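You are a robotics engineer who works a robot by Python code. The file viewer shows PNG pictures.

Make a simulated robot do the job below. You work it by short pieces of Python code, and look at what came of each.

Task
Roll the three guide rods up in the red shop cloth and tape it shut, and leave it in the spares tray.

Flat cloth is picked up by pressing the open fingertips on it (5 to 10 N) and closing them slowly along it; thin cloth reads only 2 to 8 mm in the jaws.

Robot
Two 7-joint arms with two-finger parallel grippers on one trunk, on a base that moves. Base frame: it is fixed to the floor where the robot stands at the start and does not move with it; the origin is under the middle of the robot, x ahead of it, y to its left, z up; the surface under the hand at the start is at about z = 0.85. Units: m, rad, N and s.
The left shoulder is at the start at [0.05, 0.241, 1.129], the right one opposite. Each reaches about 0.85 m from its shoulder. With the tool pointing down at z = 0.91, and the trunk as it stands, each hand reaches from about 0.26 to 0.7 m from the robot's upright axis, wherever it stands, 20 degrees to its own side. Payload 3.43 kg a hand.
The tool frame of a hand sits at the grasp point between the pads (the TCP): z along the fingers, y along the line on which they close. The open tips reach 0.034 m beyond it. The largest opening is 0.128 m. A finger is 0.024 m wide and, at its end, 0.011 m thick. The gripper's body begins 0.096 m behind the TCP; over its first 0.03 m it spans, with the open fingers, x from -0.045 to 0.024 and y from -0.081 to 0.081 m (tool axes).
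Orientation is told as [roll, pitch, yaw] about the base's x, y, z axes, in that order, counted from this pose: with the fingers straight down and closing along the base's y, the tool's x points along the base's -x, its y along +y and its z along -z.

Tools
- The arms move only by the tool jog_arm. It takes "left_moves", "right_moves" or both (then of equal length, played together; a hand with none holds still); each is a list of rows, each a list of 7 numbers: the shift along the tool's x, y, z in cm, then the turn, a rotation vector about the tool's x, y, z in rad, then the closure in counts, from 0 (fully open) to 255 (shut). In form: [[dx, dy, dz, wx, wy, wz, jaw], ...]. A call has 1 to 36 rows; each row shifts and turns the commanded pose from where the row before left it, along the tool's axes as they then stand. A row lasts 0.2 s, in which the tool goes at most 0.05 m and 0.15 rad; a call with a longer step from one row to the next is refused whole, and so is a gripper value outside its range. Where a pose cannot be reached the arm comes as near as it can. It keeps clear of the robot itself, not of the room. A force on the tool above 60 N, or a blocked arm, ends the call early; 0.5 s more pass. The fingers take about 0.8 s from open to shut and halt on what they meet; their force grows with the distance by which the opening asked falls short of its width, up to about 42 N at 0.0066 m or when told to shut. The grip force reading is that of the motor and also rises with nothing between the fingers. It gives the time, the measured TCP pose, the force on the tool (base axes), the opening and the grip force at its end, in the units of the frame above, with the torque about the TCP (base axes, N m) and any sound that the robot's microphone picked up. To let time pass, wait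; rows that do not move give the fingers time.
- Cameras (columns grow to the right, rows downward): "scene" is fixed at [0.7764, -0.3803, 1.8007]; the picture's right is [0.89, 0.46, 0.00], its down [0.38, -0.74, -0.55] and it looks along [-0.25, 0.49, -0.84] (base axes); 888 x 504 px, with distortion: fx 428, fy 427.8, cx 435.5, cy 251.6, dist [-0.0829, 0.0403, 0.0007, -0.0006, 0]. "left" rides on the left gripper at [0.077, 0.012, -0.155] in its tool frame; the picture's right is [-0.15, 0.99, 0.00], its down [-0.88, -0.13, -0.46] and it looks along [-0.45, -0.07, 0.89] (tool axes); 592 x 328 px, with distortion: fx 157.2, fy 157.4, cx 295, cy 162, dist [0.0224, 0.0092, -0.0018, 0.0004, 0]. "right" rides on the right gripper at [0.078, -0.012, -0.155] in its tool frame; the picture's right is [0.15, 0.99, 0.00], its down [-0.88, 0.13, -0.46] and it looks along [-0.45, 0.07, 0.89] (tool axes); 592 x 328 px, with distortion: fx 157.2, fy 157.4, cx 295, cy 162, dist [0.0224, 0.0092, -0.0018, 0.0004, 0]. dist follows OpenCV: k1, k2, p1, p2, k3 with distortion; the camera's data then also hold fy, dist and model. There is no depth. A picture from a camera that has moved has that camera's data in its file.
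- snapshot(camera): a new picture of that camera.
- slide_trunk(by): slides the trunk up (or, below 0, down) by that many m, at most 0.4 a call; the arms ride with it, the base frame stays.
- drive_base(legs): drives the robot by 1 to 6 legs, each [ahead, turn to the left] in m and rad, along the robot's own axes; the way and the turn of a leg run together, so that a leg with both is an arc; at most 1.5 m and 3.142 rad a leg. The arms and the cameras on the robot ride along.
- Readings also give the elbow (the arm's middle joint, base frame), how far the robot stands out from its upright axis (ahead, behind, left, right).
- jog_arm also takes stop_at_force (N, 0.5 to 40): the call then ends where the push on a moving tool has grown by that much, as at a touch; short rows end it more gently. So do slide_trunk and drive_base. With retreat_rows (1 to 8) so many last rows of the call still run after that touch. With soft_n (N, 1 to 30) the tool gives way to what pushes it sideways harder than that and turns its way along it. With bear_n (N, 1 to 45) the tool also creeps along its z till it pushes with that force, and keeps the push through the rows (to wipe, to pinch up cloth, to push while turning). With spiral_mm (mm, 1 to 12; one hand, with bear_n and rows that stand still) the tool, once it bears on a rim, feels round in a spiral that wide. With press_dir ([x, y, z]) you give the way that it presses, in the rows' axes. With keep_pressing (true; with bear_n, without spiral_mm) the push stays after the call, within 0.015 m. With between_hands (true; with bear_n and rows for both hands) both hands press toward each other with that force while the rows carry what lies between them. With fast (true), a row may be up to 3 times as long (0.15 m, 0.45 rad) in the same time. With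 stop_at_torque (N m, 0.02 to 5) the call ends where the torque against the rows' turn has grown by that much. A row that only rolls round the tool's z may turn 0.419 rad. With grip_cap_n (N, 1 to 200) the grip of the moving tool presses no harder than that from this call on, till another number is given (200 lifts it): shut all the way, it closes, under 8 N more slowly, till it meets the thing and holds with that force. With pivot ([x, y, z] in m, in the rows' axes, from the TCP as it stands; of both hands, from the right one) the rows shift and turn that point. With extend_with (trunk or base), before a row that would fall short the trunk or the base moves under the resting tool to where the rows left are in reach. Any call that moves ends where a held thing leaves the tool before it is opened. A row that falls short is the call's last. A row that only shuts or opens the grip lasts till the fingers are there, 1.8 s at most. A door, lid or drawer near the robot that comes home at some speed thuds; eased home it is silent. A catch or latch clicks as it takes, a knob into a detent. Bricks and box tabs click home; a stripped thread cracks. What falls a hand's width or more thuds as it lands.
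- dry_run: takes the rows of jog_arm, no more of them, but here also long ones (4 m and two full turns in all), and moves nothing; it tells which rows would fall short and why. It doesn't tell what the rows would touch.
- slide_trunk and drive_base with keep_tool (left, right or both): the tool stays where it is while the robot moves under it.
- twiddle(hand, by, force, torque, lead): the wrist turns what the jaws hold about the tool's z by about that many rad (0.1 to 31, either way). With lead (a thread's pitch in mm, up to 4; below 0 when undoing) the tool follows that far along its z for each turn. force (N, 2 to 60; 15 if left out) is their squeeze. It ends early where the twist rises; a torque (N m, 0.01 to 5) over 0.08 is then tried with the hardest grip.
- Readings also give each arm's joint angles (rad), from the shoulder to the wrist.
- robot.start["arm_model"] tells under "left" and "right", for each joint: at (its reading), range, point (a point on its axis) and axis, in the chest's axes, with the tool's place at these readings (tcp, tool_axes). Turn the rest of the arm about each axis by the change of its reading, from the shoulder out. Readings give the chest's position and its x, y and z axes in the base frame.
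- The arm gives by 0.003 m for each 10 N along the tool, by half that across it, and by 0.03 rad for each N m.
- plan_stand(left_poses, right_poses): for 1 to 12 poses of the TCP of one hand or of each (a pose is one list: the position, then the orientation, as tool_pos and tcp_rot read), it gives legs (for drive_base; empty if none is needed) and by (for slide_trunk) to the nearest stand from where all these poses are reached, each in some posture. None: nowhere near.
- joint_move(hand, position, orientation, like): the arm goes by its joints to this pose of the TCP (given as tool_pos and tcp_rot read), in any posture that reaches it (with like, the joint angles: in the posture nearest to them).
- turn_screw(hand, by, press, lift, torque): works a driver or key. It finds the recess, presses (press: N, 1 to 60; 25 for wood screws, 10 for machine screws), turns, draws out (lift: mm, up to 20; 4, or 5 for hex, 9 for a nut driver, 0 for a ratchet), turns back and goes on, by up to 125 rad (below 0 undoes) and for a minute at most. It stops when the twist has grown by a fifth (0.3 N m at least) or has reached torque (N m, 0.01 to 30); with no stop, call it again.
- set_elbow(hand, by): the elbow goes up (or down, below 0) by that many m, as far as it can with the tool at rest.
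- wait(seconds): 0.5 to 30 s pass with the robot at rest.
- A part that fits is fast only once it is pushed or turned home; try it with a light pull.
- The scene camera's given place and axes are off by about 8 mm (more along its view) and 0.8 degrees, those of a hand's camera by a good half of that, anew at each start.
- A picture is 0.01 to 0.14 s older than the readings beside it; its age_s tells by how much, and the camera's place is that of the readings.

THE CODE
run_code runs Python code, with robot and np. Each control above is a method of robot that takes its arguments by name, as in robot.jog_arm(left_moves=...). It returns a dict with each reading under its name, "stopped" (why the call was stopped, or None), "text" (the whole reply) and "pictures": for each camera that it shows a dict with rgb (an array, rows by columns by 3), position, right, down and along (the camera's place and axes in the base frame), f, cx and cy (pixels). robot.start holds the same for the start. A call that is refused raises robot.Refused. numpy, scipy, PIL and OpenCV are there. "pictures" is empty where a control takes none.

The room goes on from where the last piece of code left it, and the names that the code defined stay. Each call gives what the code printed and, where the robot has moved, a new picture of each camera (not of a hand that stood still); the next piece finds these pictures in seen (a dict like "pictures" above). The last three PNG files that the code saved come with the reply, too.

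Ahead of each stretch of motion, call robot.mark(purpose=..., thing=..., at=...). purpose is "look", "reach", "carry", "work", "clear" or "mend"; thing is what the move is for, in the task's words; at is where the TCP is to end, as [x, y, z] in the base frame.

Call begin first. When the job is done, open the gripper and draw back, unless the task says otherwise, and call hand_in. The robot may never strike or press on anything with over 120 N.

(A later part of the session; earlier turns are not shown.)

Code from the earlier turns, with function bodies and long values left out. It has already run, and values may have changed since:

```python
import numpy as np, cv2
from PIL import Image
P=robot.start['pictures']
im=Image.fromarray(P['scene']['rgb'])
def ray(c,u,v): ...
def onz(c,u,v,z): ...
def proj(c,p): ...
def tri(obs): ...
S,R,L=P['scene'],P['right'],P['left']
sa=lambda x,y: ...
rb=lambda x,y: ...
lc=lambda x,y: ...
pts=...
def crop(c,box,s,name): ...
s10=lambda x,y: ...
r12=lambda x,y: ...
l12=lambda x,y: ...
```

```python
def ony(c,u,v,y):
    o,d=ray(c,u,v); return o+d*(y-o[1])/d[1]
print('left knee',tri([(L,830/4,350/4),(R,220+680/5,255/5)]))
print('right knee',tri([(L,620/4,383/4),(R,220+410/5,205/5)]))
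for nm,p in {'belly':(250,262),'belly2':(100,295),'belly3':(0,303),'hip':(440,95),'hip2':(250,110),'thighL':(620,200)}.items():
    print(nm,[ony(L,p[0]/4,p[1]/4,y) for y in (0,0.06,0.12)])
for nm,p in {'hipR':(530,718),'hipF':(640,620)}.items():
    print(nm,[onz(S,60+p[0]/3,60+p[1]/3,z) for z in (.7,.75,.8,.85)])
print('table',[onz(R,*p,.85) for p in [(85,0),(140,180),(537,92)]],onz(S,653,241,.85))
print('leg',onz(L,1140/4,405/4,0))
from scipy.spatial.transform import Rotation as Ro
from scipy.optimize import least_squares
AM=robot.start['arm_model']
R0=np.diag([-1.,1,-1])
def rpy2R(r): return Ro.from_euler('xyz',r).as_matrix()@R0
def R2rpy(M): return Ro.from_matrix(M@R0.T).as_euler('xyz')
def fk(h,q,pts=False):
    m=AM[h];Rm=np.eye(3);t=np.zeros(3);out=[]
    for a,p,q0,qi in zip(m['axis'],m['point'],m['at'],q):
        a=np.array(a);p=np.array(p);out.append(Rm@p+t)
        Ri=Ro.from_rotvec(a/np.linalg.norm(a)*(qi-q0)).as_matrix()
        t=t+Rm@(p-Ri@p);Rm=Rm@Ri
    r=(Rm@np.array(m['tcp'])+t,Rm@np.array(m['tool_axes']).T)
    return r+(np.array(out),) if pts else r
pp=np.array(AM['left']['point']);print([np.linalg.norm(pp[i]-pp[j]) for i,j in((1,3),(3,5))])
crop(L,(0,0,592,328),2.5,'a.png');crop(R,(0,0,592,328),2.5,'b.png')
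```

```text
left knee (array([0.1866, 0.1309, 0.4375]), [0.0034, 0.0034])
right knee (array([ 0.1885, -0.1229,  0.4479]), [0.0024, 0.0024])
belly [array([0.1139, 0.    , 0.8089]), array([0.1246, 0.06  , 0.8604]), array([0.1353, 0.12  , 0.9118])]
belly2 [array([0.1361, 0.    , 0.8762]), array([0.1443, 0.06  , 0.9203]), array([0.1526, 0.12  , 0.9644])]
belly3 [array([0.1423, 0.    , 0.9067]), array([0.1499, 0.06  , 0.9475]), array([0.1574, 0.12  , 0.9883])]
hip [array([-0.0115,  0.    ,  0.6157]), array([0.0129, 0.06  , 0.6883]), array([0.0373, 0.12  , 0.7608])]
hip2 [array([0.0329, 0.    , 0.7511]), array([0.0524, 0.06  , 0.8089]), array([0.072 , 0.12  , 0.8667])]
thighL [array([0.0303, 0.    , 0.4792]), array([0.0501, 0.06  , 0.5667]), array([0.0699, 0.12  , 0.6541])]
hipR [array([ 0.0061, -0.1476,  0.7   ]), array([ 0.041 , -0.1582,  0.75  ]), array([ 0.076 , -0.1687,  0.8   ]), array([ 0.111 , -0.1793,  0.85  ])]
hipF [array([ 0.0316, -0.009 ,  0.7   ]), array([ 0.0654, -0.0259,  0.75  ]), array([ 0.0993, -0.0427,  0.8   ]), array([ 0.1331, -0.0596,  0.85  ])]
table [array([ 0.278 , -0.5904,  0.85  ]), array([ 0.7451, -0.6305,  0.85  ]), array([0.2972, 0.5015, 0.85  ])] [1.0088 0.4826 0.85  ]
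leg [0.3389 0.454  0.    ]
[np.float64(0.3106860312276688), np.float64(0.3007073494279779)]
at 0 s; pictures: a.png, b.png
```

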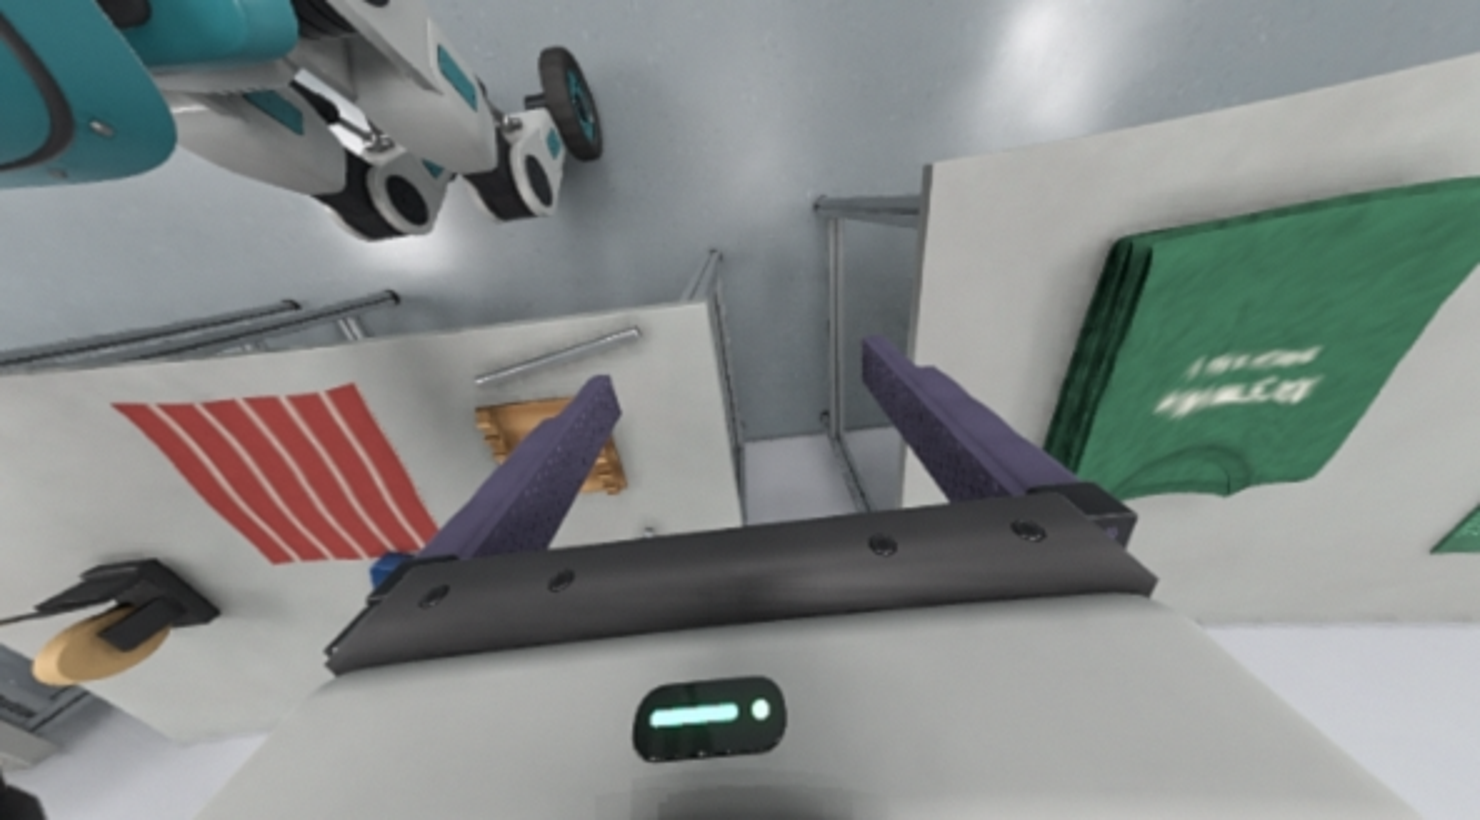

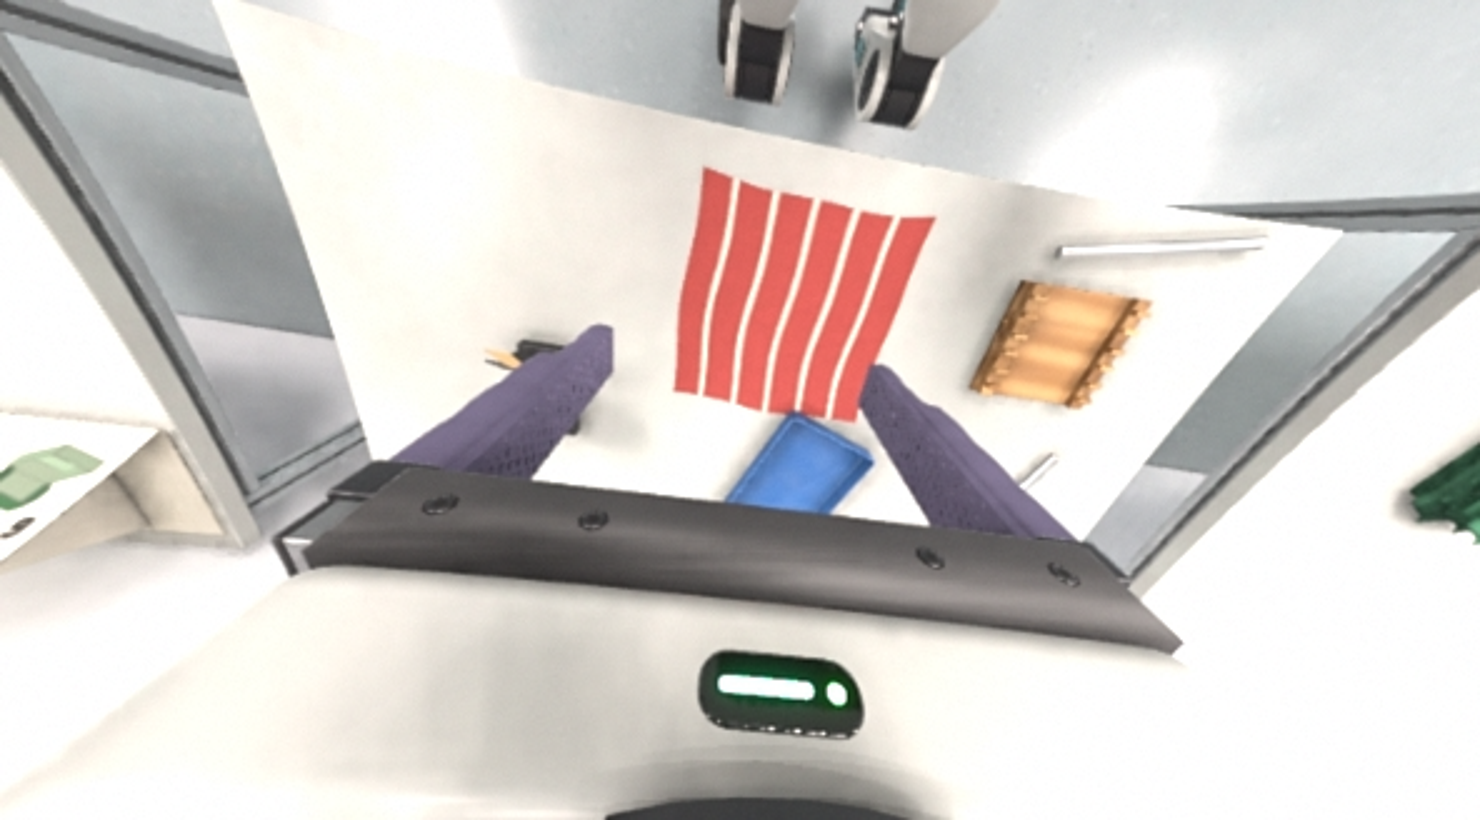

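```python
import copy
# joint refinement of the three cameras (priors from the stated mounting errors)
obsl=[]
for k,(a,b,c) in pts.items():
    z=.856 if 'rod' in k else (.85 if 'table' in k else .852)
    obsl.append((k,z,[('S',sa(*a)),('R',rb(*b))]+([('L',lc(*c))] if c else [])))
def adj(c,x,Rt=None):
    c=dict(c);B=np.stack([c['right'],c['down'],c['along']],1)
    c['position']=np.array(c['position'])+B@x[:3];B=B@Ro.from_rotvec(x[3:6]).as_matrix()
    c['right'],c['down'],c['along']=B.T;return c
def res(x):
    C={'S':adj(S,x[:6]),'R':adj(R,x[6:12]),'L':adj(L,x[12:18])};r=[]
    r+=list(x[:3]/[.004,.004,.007])+list(x[3:6]/.008)+list(x[6:9]/.0025)+list(x[9:12]/.0045)+list(x[12:15]/.0025)+list(x[15:18]/.0045)+[x[18]/.004]
    for i,(k,z,ob) in enumerate(obsl):
        p=np.r_[x[19+2*i:21+2*i],z+x[18]]
        for n,uv in ob: r+=list((proj(C[n],p)[0]-uv)/.5)
    return np.array(r)
x0=np.r_[np.zeros(19),np.concatenate([onz(S,*ob[0][1],z)[:2] for k,z,ob in obsl])]
sol=least_squares(res,x0);X=sol.x;print(X[:19],np.abs(sol.fun).max())
for i,o in enumerate(obsl):print(o[0],X[19+2*i:21+2*i])
CAL={'scene':X[:6],'right':X[6:12],'left':X[12:18]}
cam=lambda name,c:adj(c,CAL[name])
Sc=cam('scene',S)
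for k,a in {'rod2a':(787,279),'rod2b':(990,429),'rod3a':(1063,372),'rod3b':(1012,590),'rack':(449,322),'rack2':(528,207)}.items(): print(k,onz(Sc,*sa(*a),.856))
def ortho(c,x0,x1,y0,y1,z,res=0.0005,name=None,grid=.02):
    xs=np.arange(x1,x0,-res);ys=np.arange(y1,y0,-res)
    Xg,Yg=np.meshgrid(xs,ys,indexing='ij')
    uv=proj(c,np.stack([Xg.ravel(),Yg.ravel(),np.full(Xg.size,z)],1)).reshape(*Xg.shape,2).astype(np.float32)
    im=cv2.remap(np.ascontiguousarray(c['rgb']),uv[...,0],uv[...,1],cv2.INTER_CUBIC)
    if grid:
        for x in np.arange(np.ceil(x0/grid)*grid,x1,grid):
            r=int(round((x1-x)/res));cv2.line(im,(0,r),(12,r),(255,255,0),1);cv2.putText(im,'%.2f'%x,(14,r+4),0,.4,(0,0,255),1)
            for y in np.arange(np.ceil(y0/grid)*grid,y1,grid): cv2.circle(im,(int(round((y1-y)/res)),r),1,(0,255,255),-1)
        for y in np.arange(np.ceil(y0/grid)*grid,y1,grid):
            cc=int(round((y1-y)/res));cv2.line(im,(cc,0),(cc,10),(255,255,0),1);cv2.putText(im,'%d'%round(y*100),(cc-8,22),0,.4,(0,0,255),1)
    if name: Image.fromarray(im).save(name)
    return im
ortho(Sc,.26,1.02,-.46,.52,.855,.0007,'a.png',.05)

last=robot.start
def pose(h,r=None):
    r=r or last
    return np.array(r[h+'_tool_pos']),rpy2R(r[h+'_tcp_rot'])
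def jaw(g): return float(np.clip(255*(1-g/.128),0,255))
JAW={'left':0.,'right':0.}
def mkR(yaw,pitch=0,roll=0):
    # yaw about z first, then lean about base y (pitch) and base x (roll); degrees
    return Ro.from_euler('x',roll,degrees=True).as_matrix()@Ro.from_euler('y',pitch,degrees=True).as_matrix()@Ro.from_euler('z',yaw,degrees=True).as_matrix()@R0
def path(h,wps,v=.04,w=.13,n=None,blend=3,start=None):
    """wps: (pos,R or None,jaw or None). returns list of poses, one per row"""
    p,Rm=start or pose(h);j=JAW[h];K=[(p,Rm,j)];T=[0]
    for wp in wps:
        p2=np.array(wp[0],float);R2=K[-1][1] if wp[1] is None else wp[1];j2=K[-1][2] if wp[2] is None else wp[2]
        vv=wp[3] if len(wp)>3 else v
        T.append(T[-1]+max(np.linalg.norm(p2-K[-1][0])/vv,Ro.from_matrix(K[-1][1].T@R2).magnitude()/w,1e-3));K.append((p2,R2,j2))
    T=np.array(T)
    N=int(np.ceil(T[-1])) if n is None else n-(blend-1)
    def at(t):
        t=np.clip(t,0,T[-1]);i=min(np.searchsorted(T,t,side='right')-1,len(K)-2);s=(t-T[i])/(T[i+1]-T[i])
        a,b=K[i],K[i+1]
        return a[0]+(b[0]-a[0])*s,a[1]@Ro.from_rotvec(Ro.from_matrix(a[1].T@b[1]).as_rotvec()*s).as_matrix(),a[2]+(b[2]-a[2])*s
    out=[K[0]]
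    for k in range(1,N+blend):
        q=[at((k-i)*T[-1]/N) for i in range(blend)]
        out.append((np.mean([a[0] for a in q],0),Ro.from_matrix([a[1] for a in q]).mean().as_matrix(),np.mean([a[2] for a in q])))
    return out
def rows(ps):
    return [[*map(float,a[1].T@(b[0]-a[0])*100),*map(float,Ro.from_matrix(a[1].T@b[1]).as_rotvec()),int(round(b[2]))] for a,b in zip(ps[:-1],ps[1:])]
def show(r,hs=('left','right')):
    print('t',r.get('t'),'stopped:',r['stopped'])
    for h in hs: print(' ',h,r[h+'_tool_pos'],np.degrees(r[h+'_tcp_rot']).round(1),'F',r[h+'_force'],'M',r[h+'_moment'],'gap',r[h+'_finger_gap'],'gf',r[h+'_gripper_force'],'q',r[h+'_joint angles'])
    ks=set(k for k in r)
    ex=[l for l in r['text'].split('\n') if l.split(':')[0] not in robot.start]
    if ex: print('  ',' | '.join(ex))
def jog(left=None,right=None,quiet=False,**kw):
    global last
    a={}
    if left is not None:a['left_moves']=left
    if right is not None:a['right_moves']=right
    r=robot.jog_arm(**a,**kw);last=r
    if left is not None:JAW['left']=left[-1][6]
    if right is not None:JAW['right']=right[-1][6]
    if not quiet: show(r,[h for h,m in(('left',left),('right',right)) if m is not None])
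    return r
def dry(left=None,right=None):
    a={}
    if left is not None:a['left_moves']=left
    if right is not None:a['right_moves']=right
    print(robot.dry_run(**a)['text'])
rw=rows(path('left',[((.336,.323,1.0),mkR(-81),jaw(.045)),((.336,.323,.886),None,None)]));print(len(rw));dry(left=rw)
```

```text
[-0.0021 -0.0011  0.0012  0.0095 -0.0052  0.0055 -0.001   0.0017 -0.0005
 -0.0006  0.0007 -0.0013  0.0007 -0.0016  0.0019  0.001  -0.0015  0.0002
  0.0028] 2.562579466280681
cloth NL [0.3327 0.0844]
cloth NR [ 0.3221 -0.1717]
cloth FR [ 0.5834 -0.1848]
cloth FL [0.5919 0.0715]
rod1a [0.3475 0.2274]
rod1b [0.3153 0.4267]
tablecorner [0.2982 0.5005]
rod2a [0.6025 0.3639]
rod2a [0.6019 0.3668 0.856 ]
rod2b [0.7919 0.303  0.856 ]
rod3a [0.8269 0.379  0.856 ]
rod3b [0.8473 0.1808 0.856 ]
rack [0.381  0.2072 0.856 ]
rack2 [0.3816 0.3406 0.856 ]
16
left hand would fall short: row 8, 9, 10, 11, 12, 13, 14, 15, 16 (row 8: the arm would meet the robot's body; short by 0.023 m and 0.122 rad; another posture of the arm reaches the last pose; with extend_with the robot looks for a place from which the rows are in reach)
at 0 s; pictures: scene, a.png
```

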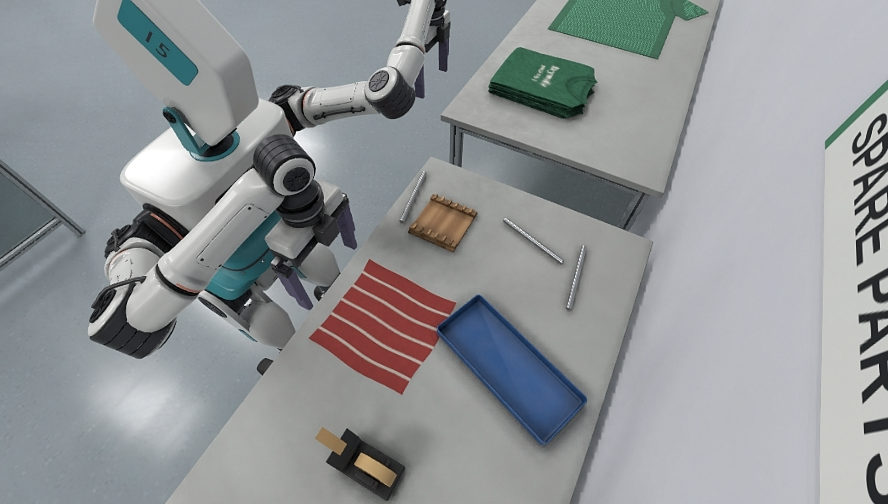

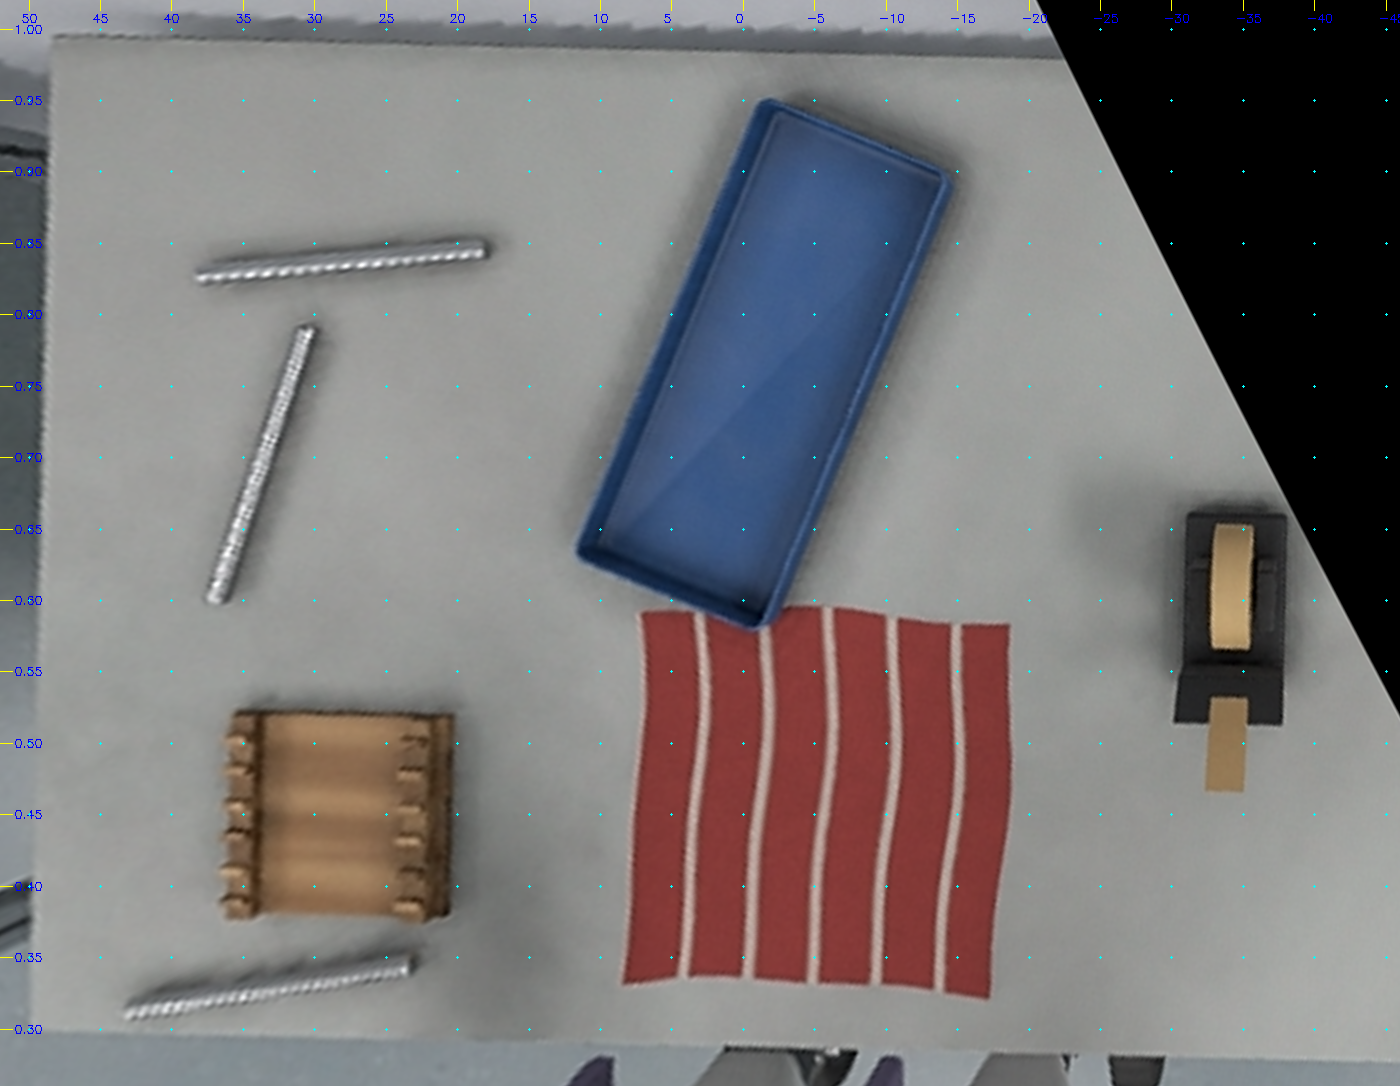

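```python
def chestT(base,zc=1.128):
    return np.array([base[0],base[1],zc]),Ro.from_euler('z',base[2]).as_matrix()
def ik(h,p,Rm,base=(0,0,0),zc=1.128,q0=None,wreg=.003):
    c,B=chestT(base,zc);pl=B.T@(np.array(p)-c);Rl=B.T@Rm
    lo,hi=np.array(AM[h]['range']).T
    q0=np.array([1.6,.7,-1.2,1.6,-1.0,1.6,0.] if q0 is None else q0)
    def f(q):
        a,b=fk(h,q);return np.r_[(a-pl)*5,Ro.from_matrix(b.T@Rl).as_rotvec(),wreg*(q-q0)*[1,1,1,1,1,2,.1]]
    s=least_squares(f,np.clip(q0,lo+.06,hi-.06),bounds=(lo+.05,hi-.05))
    a,b,pts_=fk(h,s.x,True)
    return s.x,round(float(np.linalg.norm(s.fun[:6])),4),B@pts_[3]+c
print(fk('left',AM['right']['at'],True)[2][[3,5]], fk('right',AM['right']['at'],True)[2][[3,5]])
for nm,h,p,Rm,b,zc in [('rod1 hover','left',(.331,.327,.97),mkR(-81),(0,0,0),1.128),('rod1','left',(.331,.327,.886),mkR(-81),(0,0,0),1.128),
  ('rod1 hover','left',(.331,.327,.97),mkR(-81),(0,0,0),1.2),
  ('rod2','left',(.697,.335,.886),mkR(-18.6),(.09,-.025,-.55),1.18),('rod3','left',(.835,.28,.886),mkR(-84,-8),(.09,-.025,-.55),1.18),
  ('rod3h','left',(.83,.28,.95),mkR(-84,-8),(.09,-.025,-.55),1.18),
  ('place far','left',(.52,-.055,.886),mkR(-92),(.09,-.025,-.55),1.18),('place near','left',(.40,-.05,.886),mkR(-92),(.09,-.025,-.55),1.18),
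  ('pinchL far','left',(.58,.025,.886),mkR(-92),(.09,-.025,-.55),1.18),('pinchR far','right',(.575,-.135,.886),mkR(88),(.09,-.025,-.55),1.18),
  ('pinchL near','left',(.34,.03,.886),mkR(-92),(0,0,0),1.2),('pinchR near','right',(.34,-.12,.886),mkR(88),(0,0,0),1.2),
  ('flipR-','right',(.47,-.055,.886),mkR(88,-45),(0,0,0),1.2),('flipR+','right',(.47,-.055,.886),mkR(88,45),(0,0,0),1.2),
  ('flipL-','left',(.47,-.055,.886),mkR(-92,-45),(.09,-.025,-.55),1.18),('flipL+','left',(.47,-.055,.886),mkR(-92,45),(.09,-.025,-.55),1.18)]:
    q,e,el=ik(h,p,Rm,b,zc);print(nm,q.round(2),e,el.round(2))
```

```text
[[0.2972 0.3562 0.1491]
 [0.4238 0.1196 0.2848]] [[ 0.2971 -0.3562  0.149 ]
 [ 0.4238 -0.1198  0.2848]]
rod1 hover [ 1.62  1.37 -1.33  2.23 -1.38  1.79  2.61] 0.0 [0.13 0.54 1.14]
rod1 [ 1.39  1.4  -1.4   2.27 -1.6   1.58  2.6 ] 0.0 [0.12 0.54 1.12]
rod1 hover [ 1.43  1.4  -1.39  2.27 -1.57  1.61  2.6 ] 0.0 [0.12 0.54 1.19]
rod2 [ 0.99  1.68 -1.23  1.57 -1.57  1.32 -2.95] 0.0906 [0.41 0.42 1.19]
rod3 [ 1.93  1.31 -2.52  1.61 -2.34  0.85 -2.95] 0.6822 [0.49 0.36 1.2 ]
rod3h [ 2.12  1.3  -2.52  1.71 -2.24  1.1  -2.95] 0.7715 [0.49 0.36 1.21]
place far [ 2.15  0.62 -2.52  1.97 -1.14  0.89  2.95] 0.1459 [0.54 0.18 1.31]
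place near [ 0.18  0.61 -0.47  2.46 -2.3   1.96  2.95] 0.3175 [0.4  0.27 0.93]
pinchL far [ 1.06  1.14 -1.17  2.05 -1.78  1.61  2.95] 0.0001 [0.51 0.32 1.12]
pinchR far [ 1.43 -0.35 -1.57  0.81 -1.7   1.49  2.22] 0.0281 [ 0.31 -0.3   1.14]
pinchL near [ 0.88  0.28 -1.14  1.98 -2.14  1.96  2.95] 0.0299 [0.29 0.31 1.01]
pinchR near [ 0.85  0.57 -1.08  2.16 -2.06  1.92  2.95] 0.0001 [ 0.26 -0.39  1.03]
flipR- [ 1.99 -0.08 -2.52  2.07  0.71 -1.07  1.03] 0.0001 [ 0.34 -0.2   1.31]
flipR+ [ 1.41 -0.25 -2.52  0.17 -0.41  1.96  1.99] 0.076 [ 0.34 -0.15  1.14]
flipL- [ 0.45  0.68 -0.86  2.46 -2.81  1.96  2.95] 0.398 [0.46 0.25 0.96]
flipL+ [ 0.74  0.68 -0.75  1.8  -1.41  1.96 -2.95] 0.2794 [0.51 0.22 1.  ]
at 0 s; pictures: none, as the robot has not moved
```

```python
def ikb(h,p,Rm,b=(0,0,0),zc=1.128):
    best=None
    for q7 in (-2.,0,2.):
        r=ik(h,p,Rm,b,zc,q0=[1.6,.7,-1.2,1.6,-1.0,1.6,q7])
        if best is None or r[1]<best[1]-1e-3:best=r
    return best
B1=(.09,-.025,-.55)
for nm,h,p,Rm,b,zc in [('rod1 hover','left',(.331,.327,.97),mkR(99),(0,0,0),1.128),('rod1','left',(.331,.327,.886),mkR(99),(0,0,0),1.128),
  ('rod2','left',(.697,.335,.886),mkR(-18.6),B1,1.18),('rod2','left',(.697,.335,.886),mkR(161.4),B1,1.18),('rod3','left',(.835,.28,.886),mkR(96,-8),B1,1.18),
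  ('rod3h','left',(.83,.28,.95),mkR(96,-8),B1,1.18),
  ('place far','left',(.52,-.055,.886),mkR(88),B1,1.18),('place near','left',(.40,-.05,.886),mkR(88),B1,1.18),
  ('pinchL far','left',(.58,.025,.886),mkR(-92),(0,0,0),1.18),('pinchR far','right',(.575,-.135,.886),mkR(88),(0,0,0),1.18),
  ('pinchL far2','left',(.47,.025,.886),mkR(-92),(0,0,0),1.18),('pinchR far2','right',(.47,-.135,.886),mkR(88),(0,0,0),1.18),
  ('pinchL near','left',(.34,.03,.886),mkR(-92),(-.1,0,0),1.2),('pinchR near','right',(.34,-.12,.886),mkR(88),(-.1,0,0),1.2),
  ('flipR-','right',(.47,-.055,.886),mkR(-92,-45),(0,0,0),1.2),('flipR+','right',(.47,-.055,.886),mkR(-92,45),(0,0,0),1.2),('flipR+','right',(.42,-.055,.886),mkR(-92,45),(0,0,0),1.128),
  ('flipL-','left',(.47,-.055,.886),mkR(88,-45),B1,1.18),('flipL+','left',(.47,-.055,.886),mkR(88,45),B1,1.18),
  ('flipL-','left',(.53,-.055,.886),mkR(88,-45),B1,1.128),('flipL+','left',(.5,-.055,.886),mkR(88,45),B1,1.128)]:
    q,e,el=ikb(h,p,Rm,b,zc);print(nm,q.round(2),e,el.round(2))
```

```text
rod1 hover [ 1.62  1.37 -1.33  2.23 -1.38  1.79 -0.53] 0.0 [0.13 0.54 1.14]
rod1 [ 1.39  1.4  -1.4   2.27 -1.6   1.58 -0.54] 0.0 [0.12 0.54 1.12]
rod2 [-0.37  2.08 -0.48  1.48 -0.81  0.86  2.95] 0.0001 [0.46 0.35 1.31]
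rod2 [ 1.33  1.66 -1.54  1.48 -1.53  1.37  0.04] 0.0 [0.42 0.42 1.18]
rod3 [ 1.31  1.23 -1.39  0.95 -1.64  1.33 -1.2 ] 0.0 [0.51 0.34 1.15]
rod3h [ 1.47  1.27 -1.41  1.01 -1.67  1.48 -1.18] 0.0 [0.5  0.35 1.17]
place far [ 1.34  0.9  -1.51  2.09 -1.75  1.54  0.14] 0.0 [0.55 0.24 1.13]
place near [ 1.34  0.76 -1.59  2.41 -1.81  1.58  0.59] 0.0 [0.56 0.2  1.13]
pinchL far [ 1.48  0.02 -1.62  0.82 -1.61  1.48  2.34] 0.0 [0.36 0.23 1.15]
pinchR far [ 1.46  0.35 -1.57  1.12 -1.65  1.49  2.37] 0.0 [ 0.35 -0.33  1.15]
pinchL far2 [ 1.45  0.26 -1.59  1.49 -1.69  1.51  2.77] 0.0 [0.35 0.3  1.14]
pinchR far2 [ 1.41  0.58 -1.55  1.68 -1.71  1.53  2.71] 0.0 [ 0.32 -0.39  1.14]
pinchL near [ 1.39  0.3  -1.59  1.62 -1.75  1.5   2.86] 0.0 [0.25 0.31 1.15]
pinchR near [ 1.36  0.57 -1.55  1.78 -1.76  1.51  2.81] 0.0 [ 0.22 -0.39  1.14]
flipR- [ 1.41  0.38 -1.94  2.07 -2.69  1.5   0.38] 0.0 [ 0.34 -0.34  1.15]
flipR+ [ 1.41 -0.25 -2.52  0.17 -0.41  1.96 -1.15] 0.0757 [ 0.34 -0.15  1.14]
flipR+ [ 1.51  0.08 -1.75  0.84 -0.94  1.96 -0.71] 0.0 [ 0.36 -0.25  1.1 ]
flipL- [ 1.75  0.16 -2.29  2.43 -2.2   1.76  1.32] 0.0 [0.54 0.02 1.22]
flipL+ [ 1.23  0.83 -1.5   1.61 -1.05  1.61 -0.31] 0.0 [0.55 0.23 1.11]
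flipL- [ 1.81  0.51 -2.13  2.45 -2.24  1.78  0.93] 0.0 [0.56 0.13 1.18]
flipL+ [ 1.37  0.83 -1.52  1.54 -0.95  1.71 -0.32] 0.0 [0.56 0.22 1.08]
at 0 s; pictures: none, as the robot has not moved
```

```python
rw=rows(path('left',[((.331,.327,1.0),mkR(99),jaw(.04)),((.331,.327,.886),None,None)]));print(len(rw));dry(left=rw)
crop(R,(290,150,360,190),18,'b.png');crop(S,(420,290,490,350),16,'a.png')
```

```text
19
left hand would fall short: row 9, 10, 11, 12, 13, 14, 16, 17, 18, 19 (row 9: the arm would meet the robot's body; short by 0.018 m and 0.122 rad; another posture of the arm reaches the last pose; with extend_with the robot looks for a place from which the rows are in reach)
at 0 s; pictures: scene, b.png, a.png
```

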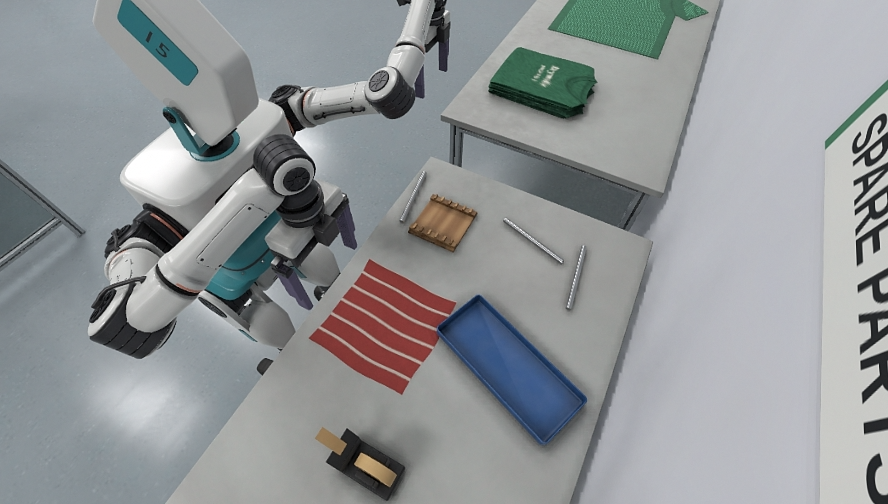

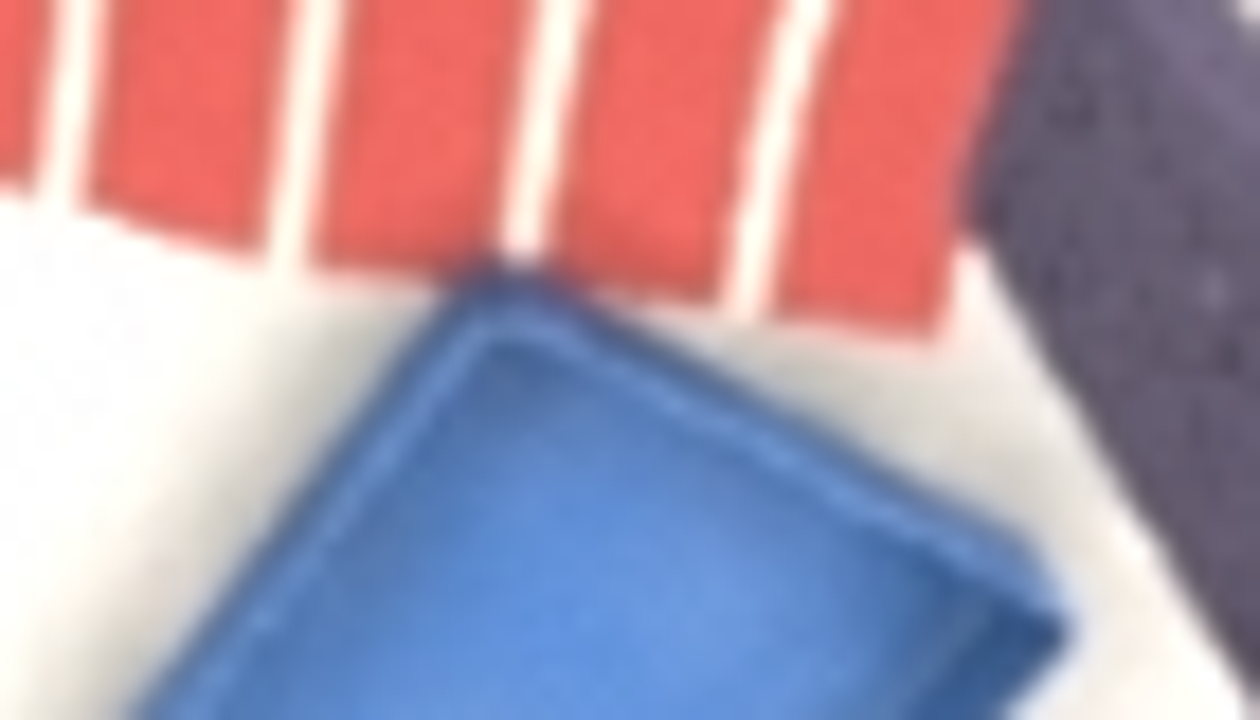

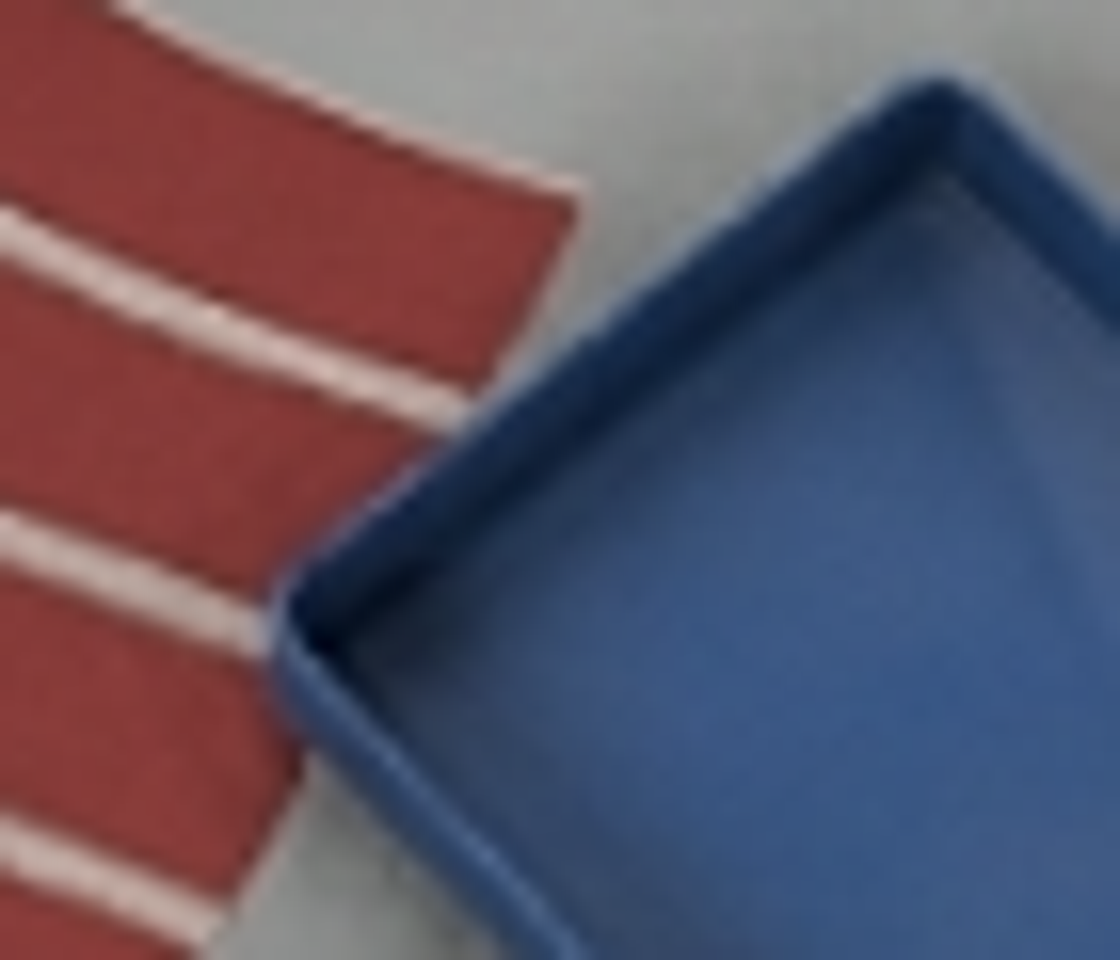

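```python
robot.mark(purpose="reach",thing="first guide rod",at=[.331,.327,.886])
q,e,el=ikb('left',(.333,.327,.99),mkR(99))
r=robot.joint_move(hand='left',position=[.333,.327,.99],orientation=[0,0,float(np.radians(99))],like=[float(x) for x in q]);last=r;show(r)
def snap(n): return cam(n,robot.snapshot(camera=n)['pictures'][n])
c=snap('left');crop(c,(0,0,592,328),2.5,'a.png');ortho(c,.26,.44,.18,.48,.856,.0003,'b.png',.02)
```

```text
Traceback (most recent call last):
  File "code9", line 4, in <module>
    r=robot.joint_move(hand='left',position=[.333,.327,.99],orientation=[0,0,float(np.radians(99))],like=[float(x) for x in q]);last=r;show(r)
Refused: it found no way there; nothing moved
at 0 s; pictures: scene
```

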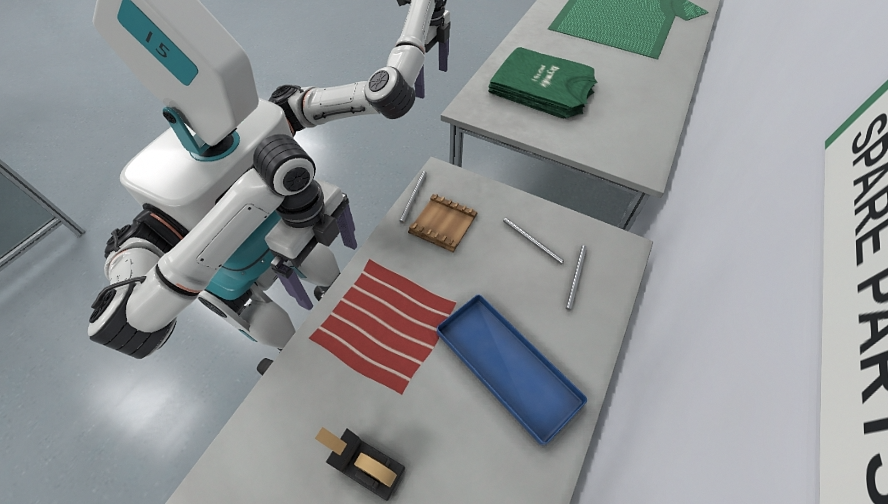

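```python
def longrows(h,wps,start=None):
    p,Rm=start or pose(h);ps=[(p,Rm,JAW[h])]
    for wp in wps: ps.append((np.array(wp[0],float),ps[-1][1] if wp[1] is None else wp[1],ps[-1][2] if wp[2] is None else wp[2]))
    return rows(ps)
def toloc(p,Rm,b):
    c,B=chestT(b,0);return B.T@(np.array(p)-c),B.T@Rm
B1=(.07,-.02,-.6)
seq=[((.825,.28,.95),mkR(96,-10)),((.837,.28,.886),mkR(96,-10)),((.825,.28,.95),mkR(96,-10)),((.444,-.054,.93),mkR(88)),((.444,-.054,.886),mkR(88)),((.444,-.054,.95),mkR(88)),((.697,.335,.95),mkR(161)),((.697,.335,.886),mkR(161)),((.697,.335,.95),mkR(161)),((.417,-.054,.93),mkR(88)),((.417,-.054,.886),mkR(88))]
w=[(*toloc(p,Rm,B1),None) for p,Rm in seq]
print(w[0][0],np.degrees(R2rpy(w[0][1])))
dry(left=longrows('left',w))
for tl in (-20,-35,-50):
  for px in (.68,.74):
    print(tl,px);dry(left=longrows('left',[((px,.35,.95),mkR(45,tl),None),((.5,.33,.95),mkR(80),None),((.331,.327,.95),mkR(99),None),((.331,.327,.886),mkR(99),None)]))
```

```text
[0.4537 0.6739 0.95  ] [ -9.9463   1.04   130.287 ]
left hand would fall short: row 1, 2, 3, 4, 5, 6, 7, 8, 9, 10, 11 (row 1: joint 7 at its end (1 is at the shoulder); short by 0.103 m and 0.855 rad; another posture of the arm reaches the last pose; with extend_with the robot looks for a place from which the rows are in reach)
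-20 0.68
left hand would fall short: row 1, 2, 3, 4 (row 1: joint 7 at its end (1 is at the shoulder); short by 0.045 m and 0.087 rad; another posture of the arm reaches the last pose; with extend_with the robot looks for a place from which the rows are in reach)
-20 0.74
left hand would fall short: row 1, 2, 3, 4 (row 1: joint 7 at its end (1 is at the shoulder); short by 0.103 m and 0.175 rad; another posture of the arm reaches the last pose; with extend_with the robot looks for a place from which the rows are in reach)
-35 0.68
left hand would fall short: row 2, 3, 4 (row 2: the arm would meet the robot's body; short by 0.16 m and 0.75 rad; another posture of the arm reaches the last pose; with extend_with the robot looks for a place from which the rows are in reach)
-35 0.74
left hand would fall short: row 1, 2, 3, 4 (row 1: joint 7 at its end (1 is at the shoulder); short by 0.027 m and 0.052 rad; another posture of the arm reaches the last pose; with extend_with the robot looks for a place from which the rows are in reach)
-50 0.68
left hand would fall short: row 2, 3, 4 (row 2: the arm would meet the robot's body; short by 0.122 m and 0.716 rad; another posture of the arm reaches the last pose; with extend_with the robot looks for a place from which the rows are in reach)
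-50 0.74
left hand would fall short: row 2, 3, 4 (row 2: joint 7 at its end (1 is at the shoulder); short by 0.17 m and 0.75 rad; another posture of the arm reaches the last pose; with extend_with the robot looks for a place from which the rows are in reach)
at 0 s; pictures: scene
```

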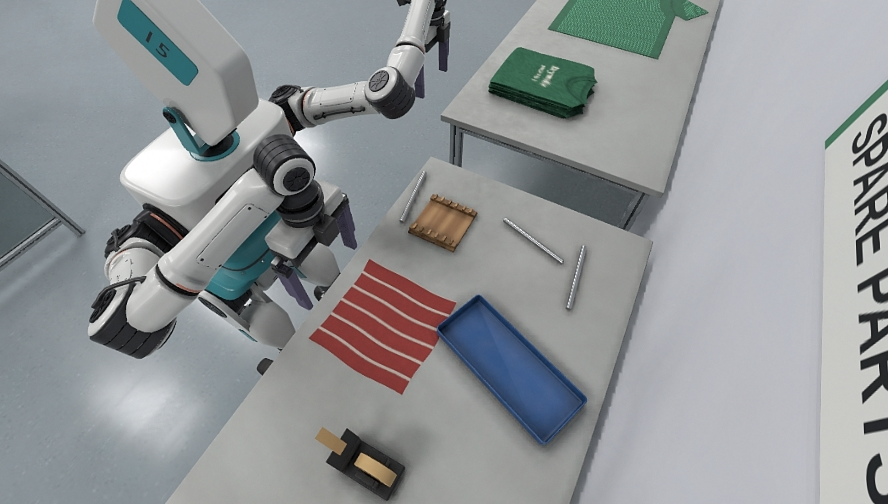

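```python
robot.mark(purpose="reach",thing="farthest guide rod",at=[.837,.28,.886])
r=robot.drive_base(legs=[[.073,-.6]]);last=r;show(r);print(r['robot x, y, heading'],r['chest position'],r['stands out'])
b=r['robot x, y, heading'];zc=r['chest position'][2]
Rg=mkR(96,-10);pg=np.array([.831,.28,.886]);ph=pg-Rg[:,2]*.07
q,e,el=ikb('left',ph,Rg,b,zc);print(q,e,el)
try:
    r=robot.joint_move(hand='left',position=[float(x) for x in ph],orientation=[float(x) for x in R2rpy(Rg)],like=[float(x) for x in q]);last=r;show(r)
except robot.Refused as ex: print('refused',ex)
def snap(n): return cam(n,robot.snapshot(camera=n)['pictures'][n])
c=snap('left');crop(c,(0,0,592,328),2.5,'a.png');cR1=snap('right');crop(cR1,(0,0,592,328),2.5,'b.png')
```

```text
t 2.4 stopped: None
  left [0.6131, 0.253, 1.1227] [  0.    0.  -34.7] F [-0.4, -0.8, 0.3] M [0.03, 0.01, 0.02] gap 0.1278 gf 0.0 q [1.936, 0.01, 1.152, 1.639, 1.152, 1.93, 1.335]
  right [0.3484, -0.363, 1.1774] [ -0.1   0.1 -34.8] F [-0.5, 0.6, 0.7] M [0.01, -0.01, -0.01] gap 0.1281 gf 0.0 q [2.101, 0.443, -1.389, 1.438, -1.108, 2.011, -1.995]
[0.0664, -0.0289, -0.609] [0.0688, -0.0218, 1.1288] [0.469, 0.28, 0.618, 0.424]
[ 1.5987  1.3512 -1.3848  1.0066 -1.7247  1.585  -1.2155] 0.0 [0.4872 0.3354 1.1349]
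t 8.7 stopped: None
  left [0.8196, 0.281, 0.9537] [-9.9  1.1 96. ] F [-0.3, 0.2, 0.2] M [0.0, -0.01, -0.03] gap 0.1278 gf 0.1 q [1.552, 1.349, -1.325, 1.035, -1.74, 1.595, -1.189]
  right [0.3484, -0.363, 1.1774] [ -0.1   0.1 -34.8] F [-0.7, -0.5, 0.2] M [0.01, -0.01, -0.01] gap 0.1281 gf 0.1 q [2.103, 0.443, -1.393, 1.44, -1.105, 2.007, -1.997]
at 9 s; pictures: scene, right, left, a.png, b.png
```

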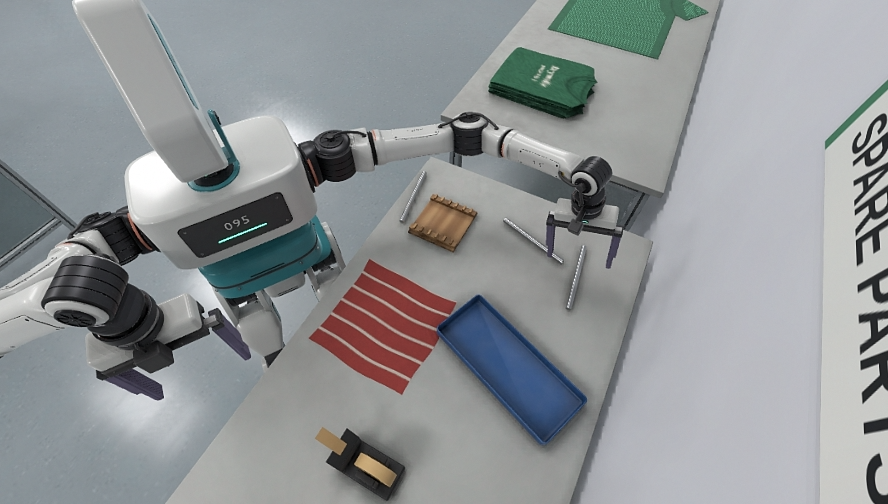

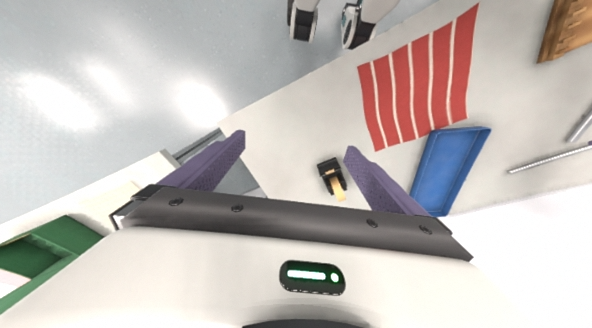

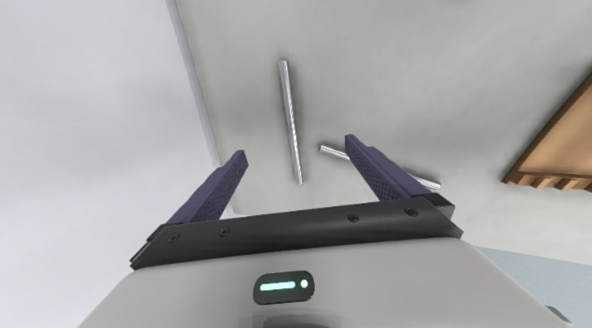

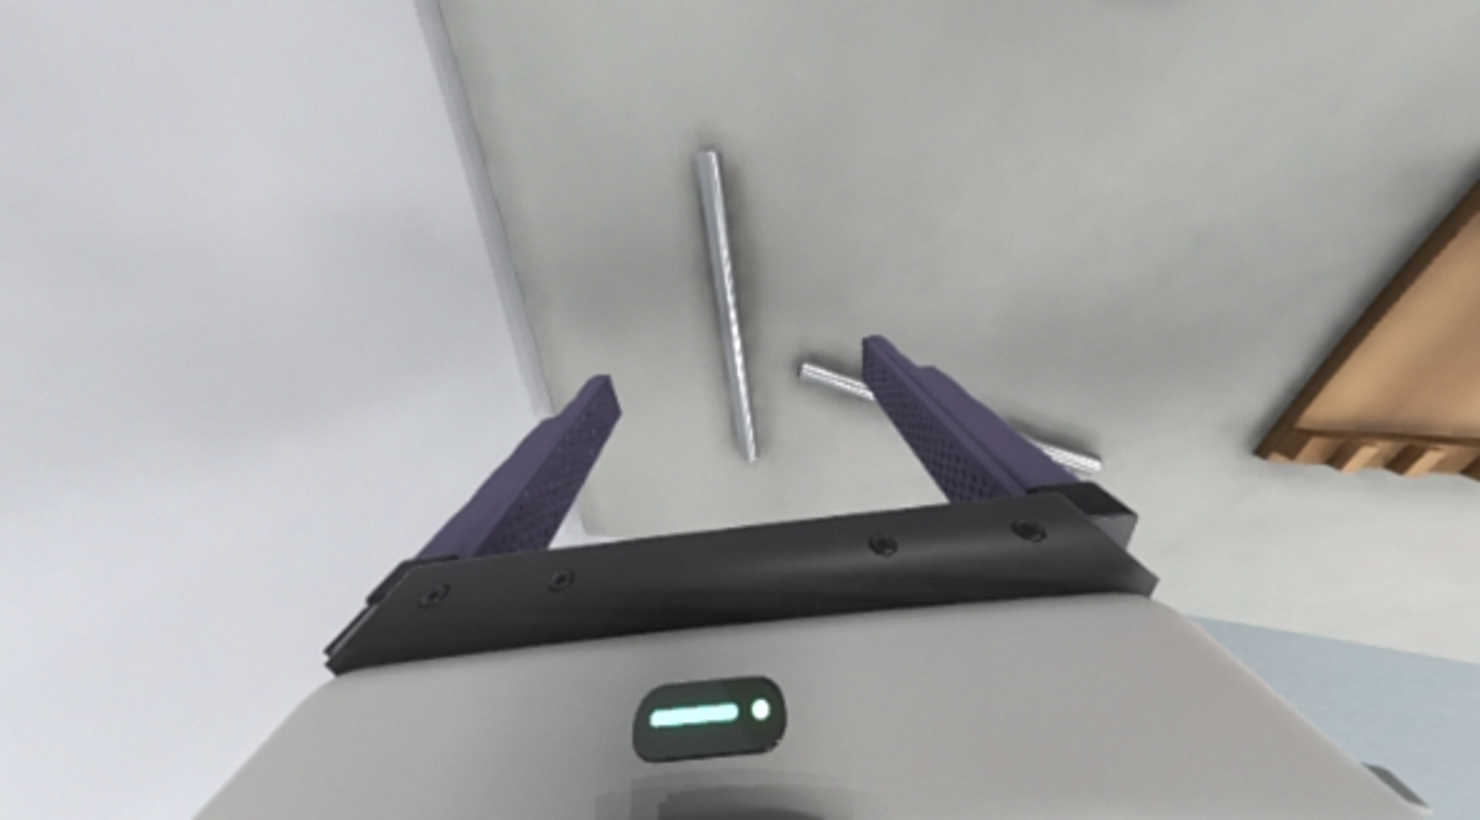

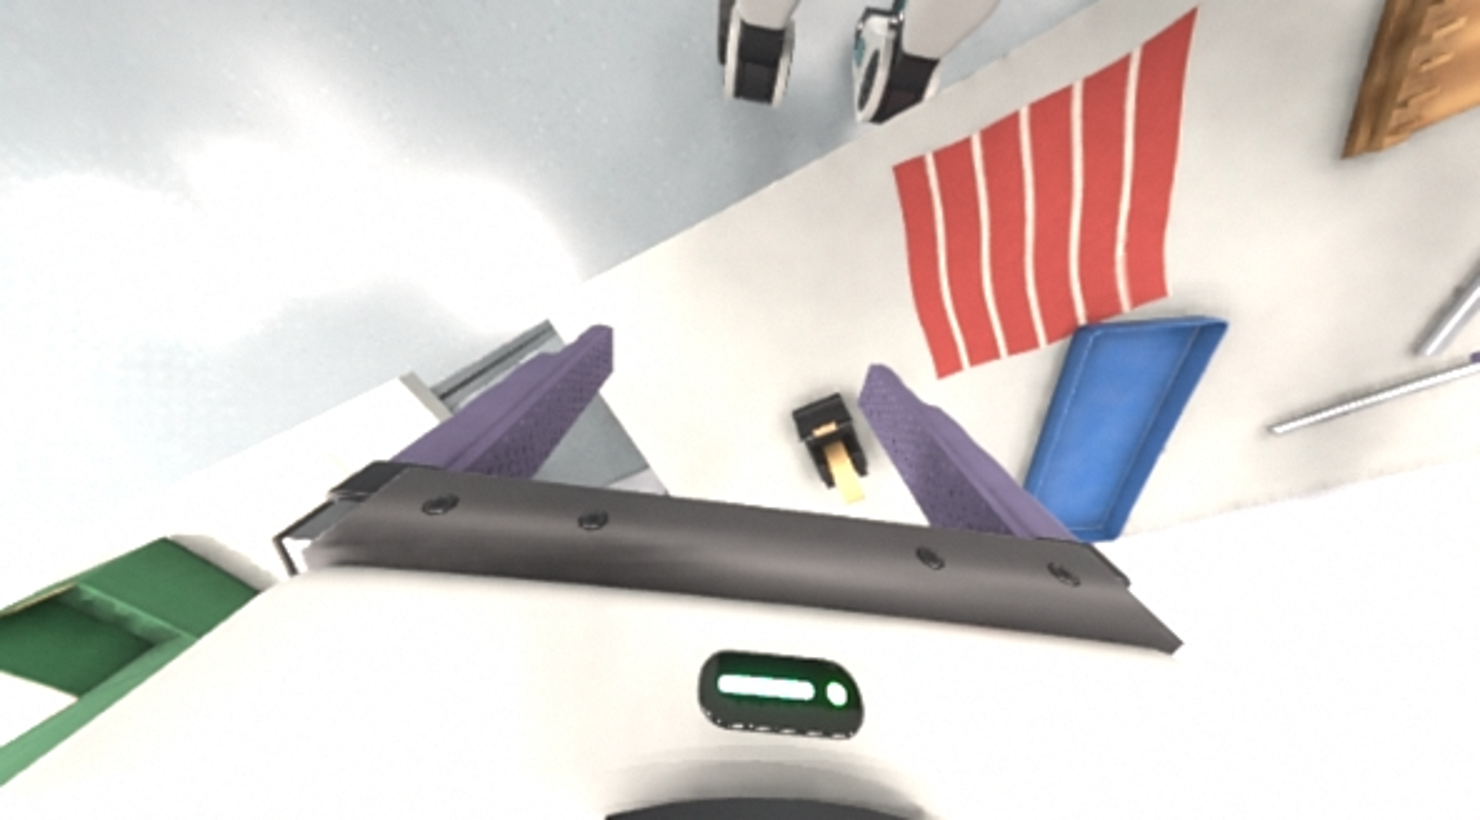

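```python
cL1=c
f=lambda x,y:((x+.5)/2.5-.5,(y+.5)/2.5-.5)
for nm,p,ps in [('r3b',(707,154),(1012,590)),('r3a',(752,458),(1063,372)),('r2b',(803,370),(990,429)),('r2a',(1099,465),(787,279))]:
    print(nm,onz(cL1,*f(*p),.856),tri([(cL1,*f(*p)),(Sc,*sa(*ps))]))
ortho(cL1,.56,.90,.14,.42,.856,.0003,'a.png',.02)
crop(cR1,(305,150,365,210),16,'b.png')
```

```text
r3b [0.8486 0.1768 0.856 ] (array([0.847 , 0.1774, 0.8619]), [0.0002, 0.0002])
r3a [0.8289 0.3752 0.856 ] (array([0.8251, 0.3578, 0.8816]), [0.0006, 0.0006])
r2b [0.7924 0.3012 0.856 ] (array([0.7921, 0.2989, 0.8616]), [0.0003, 0.0003])
r2a [0.6038 0.3621 0.856 ] (array([0.6024, 0.3644, 0.8559]), [0.0019, 0.0019])
at 9 s; pictures: a.png, b.png
```

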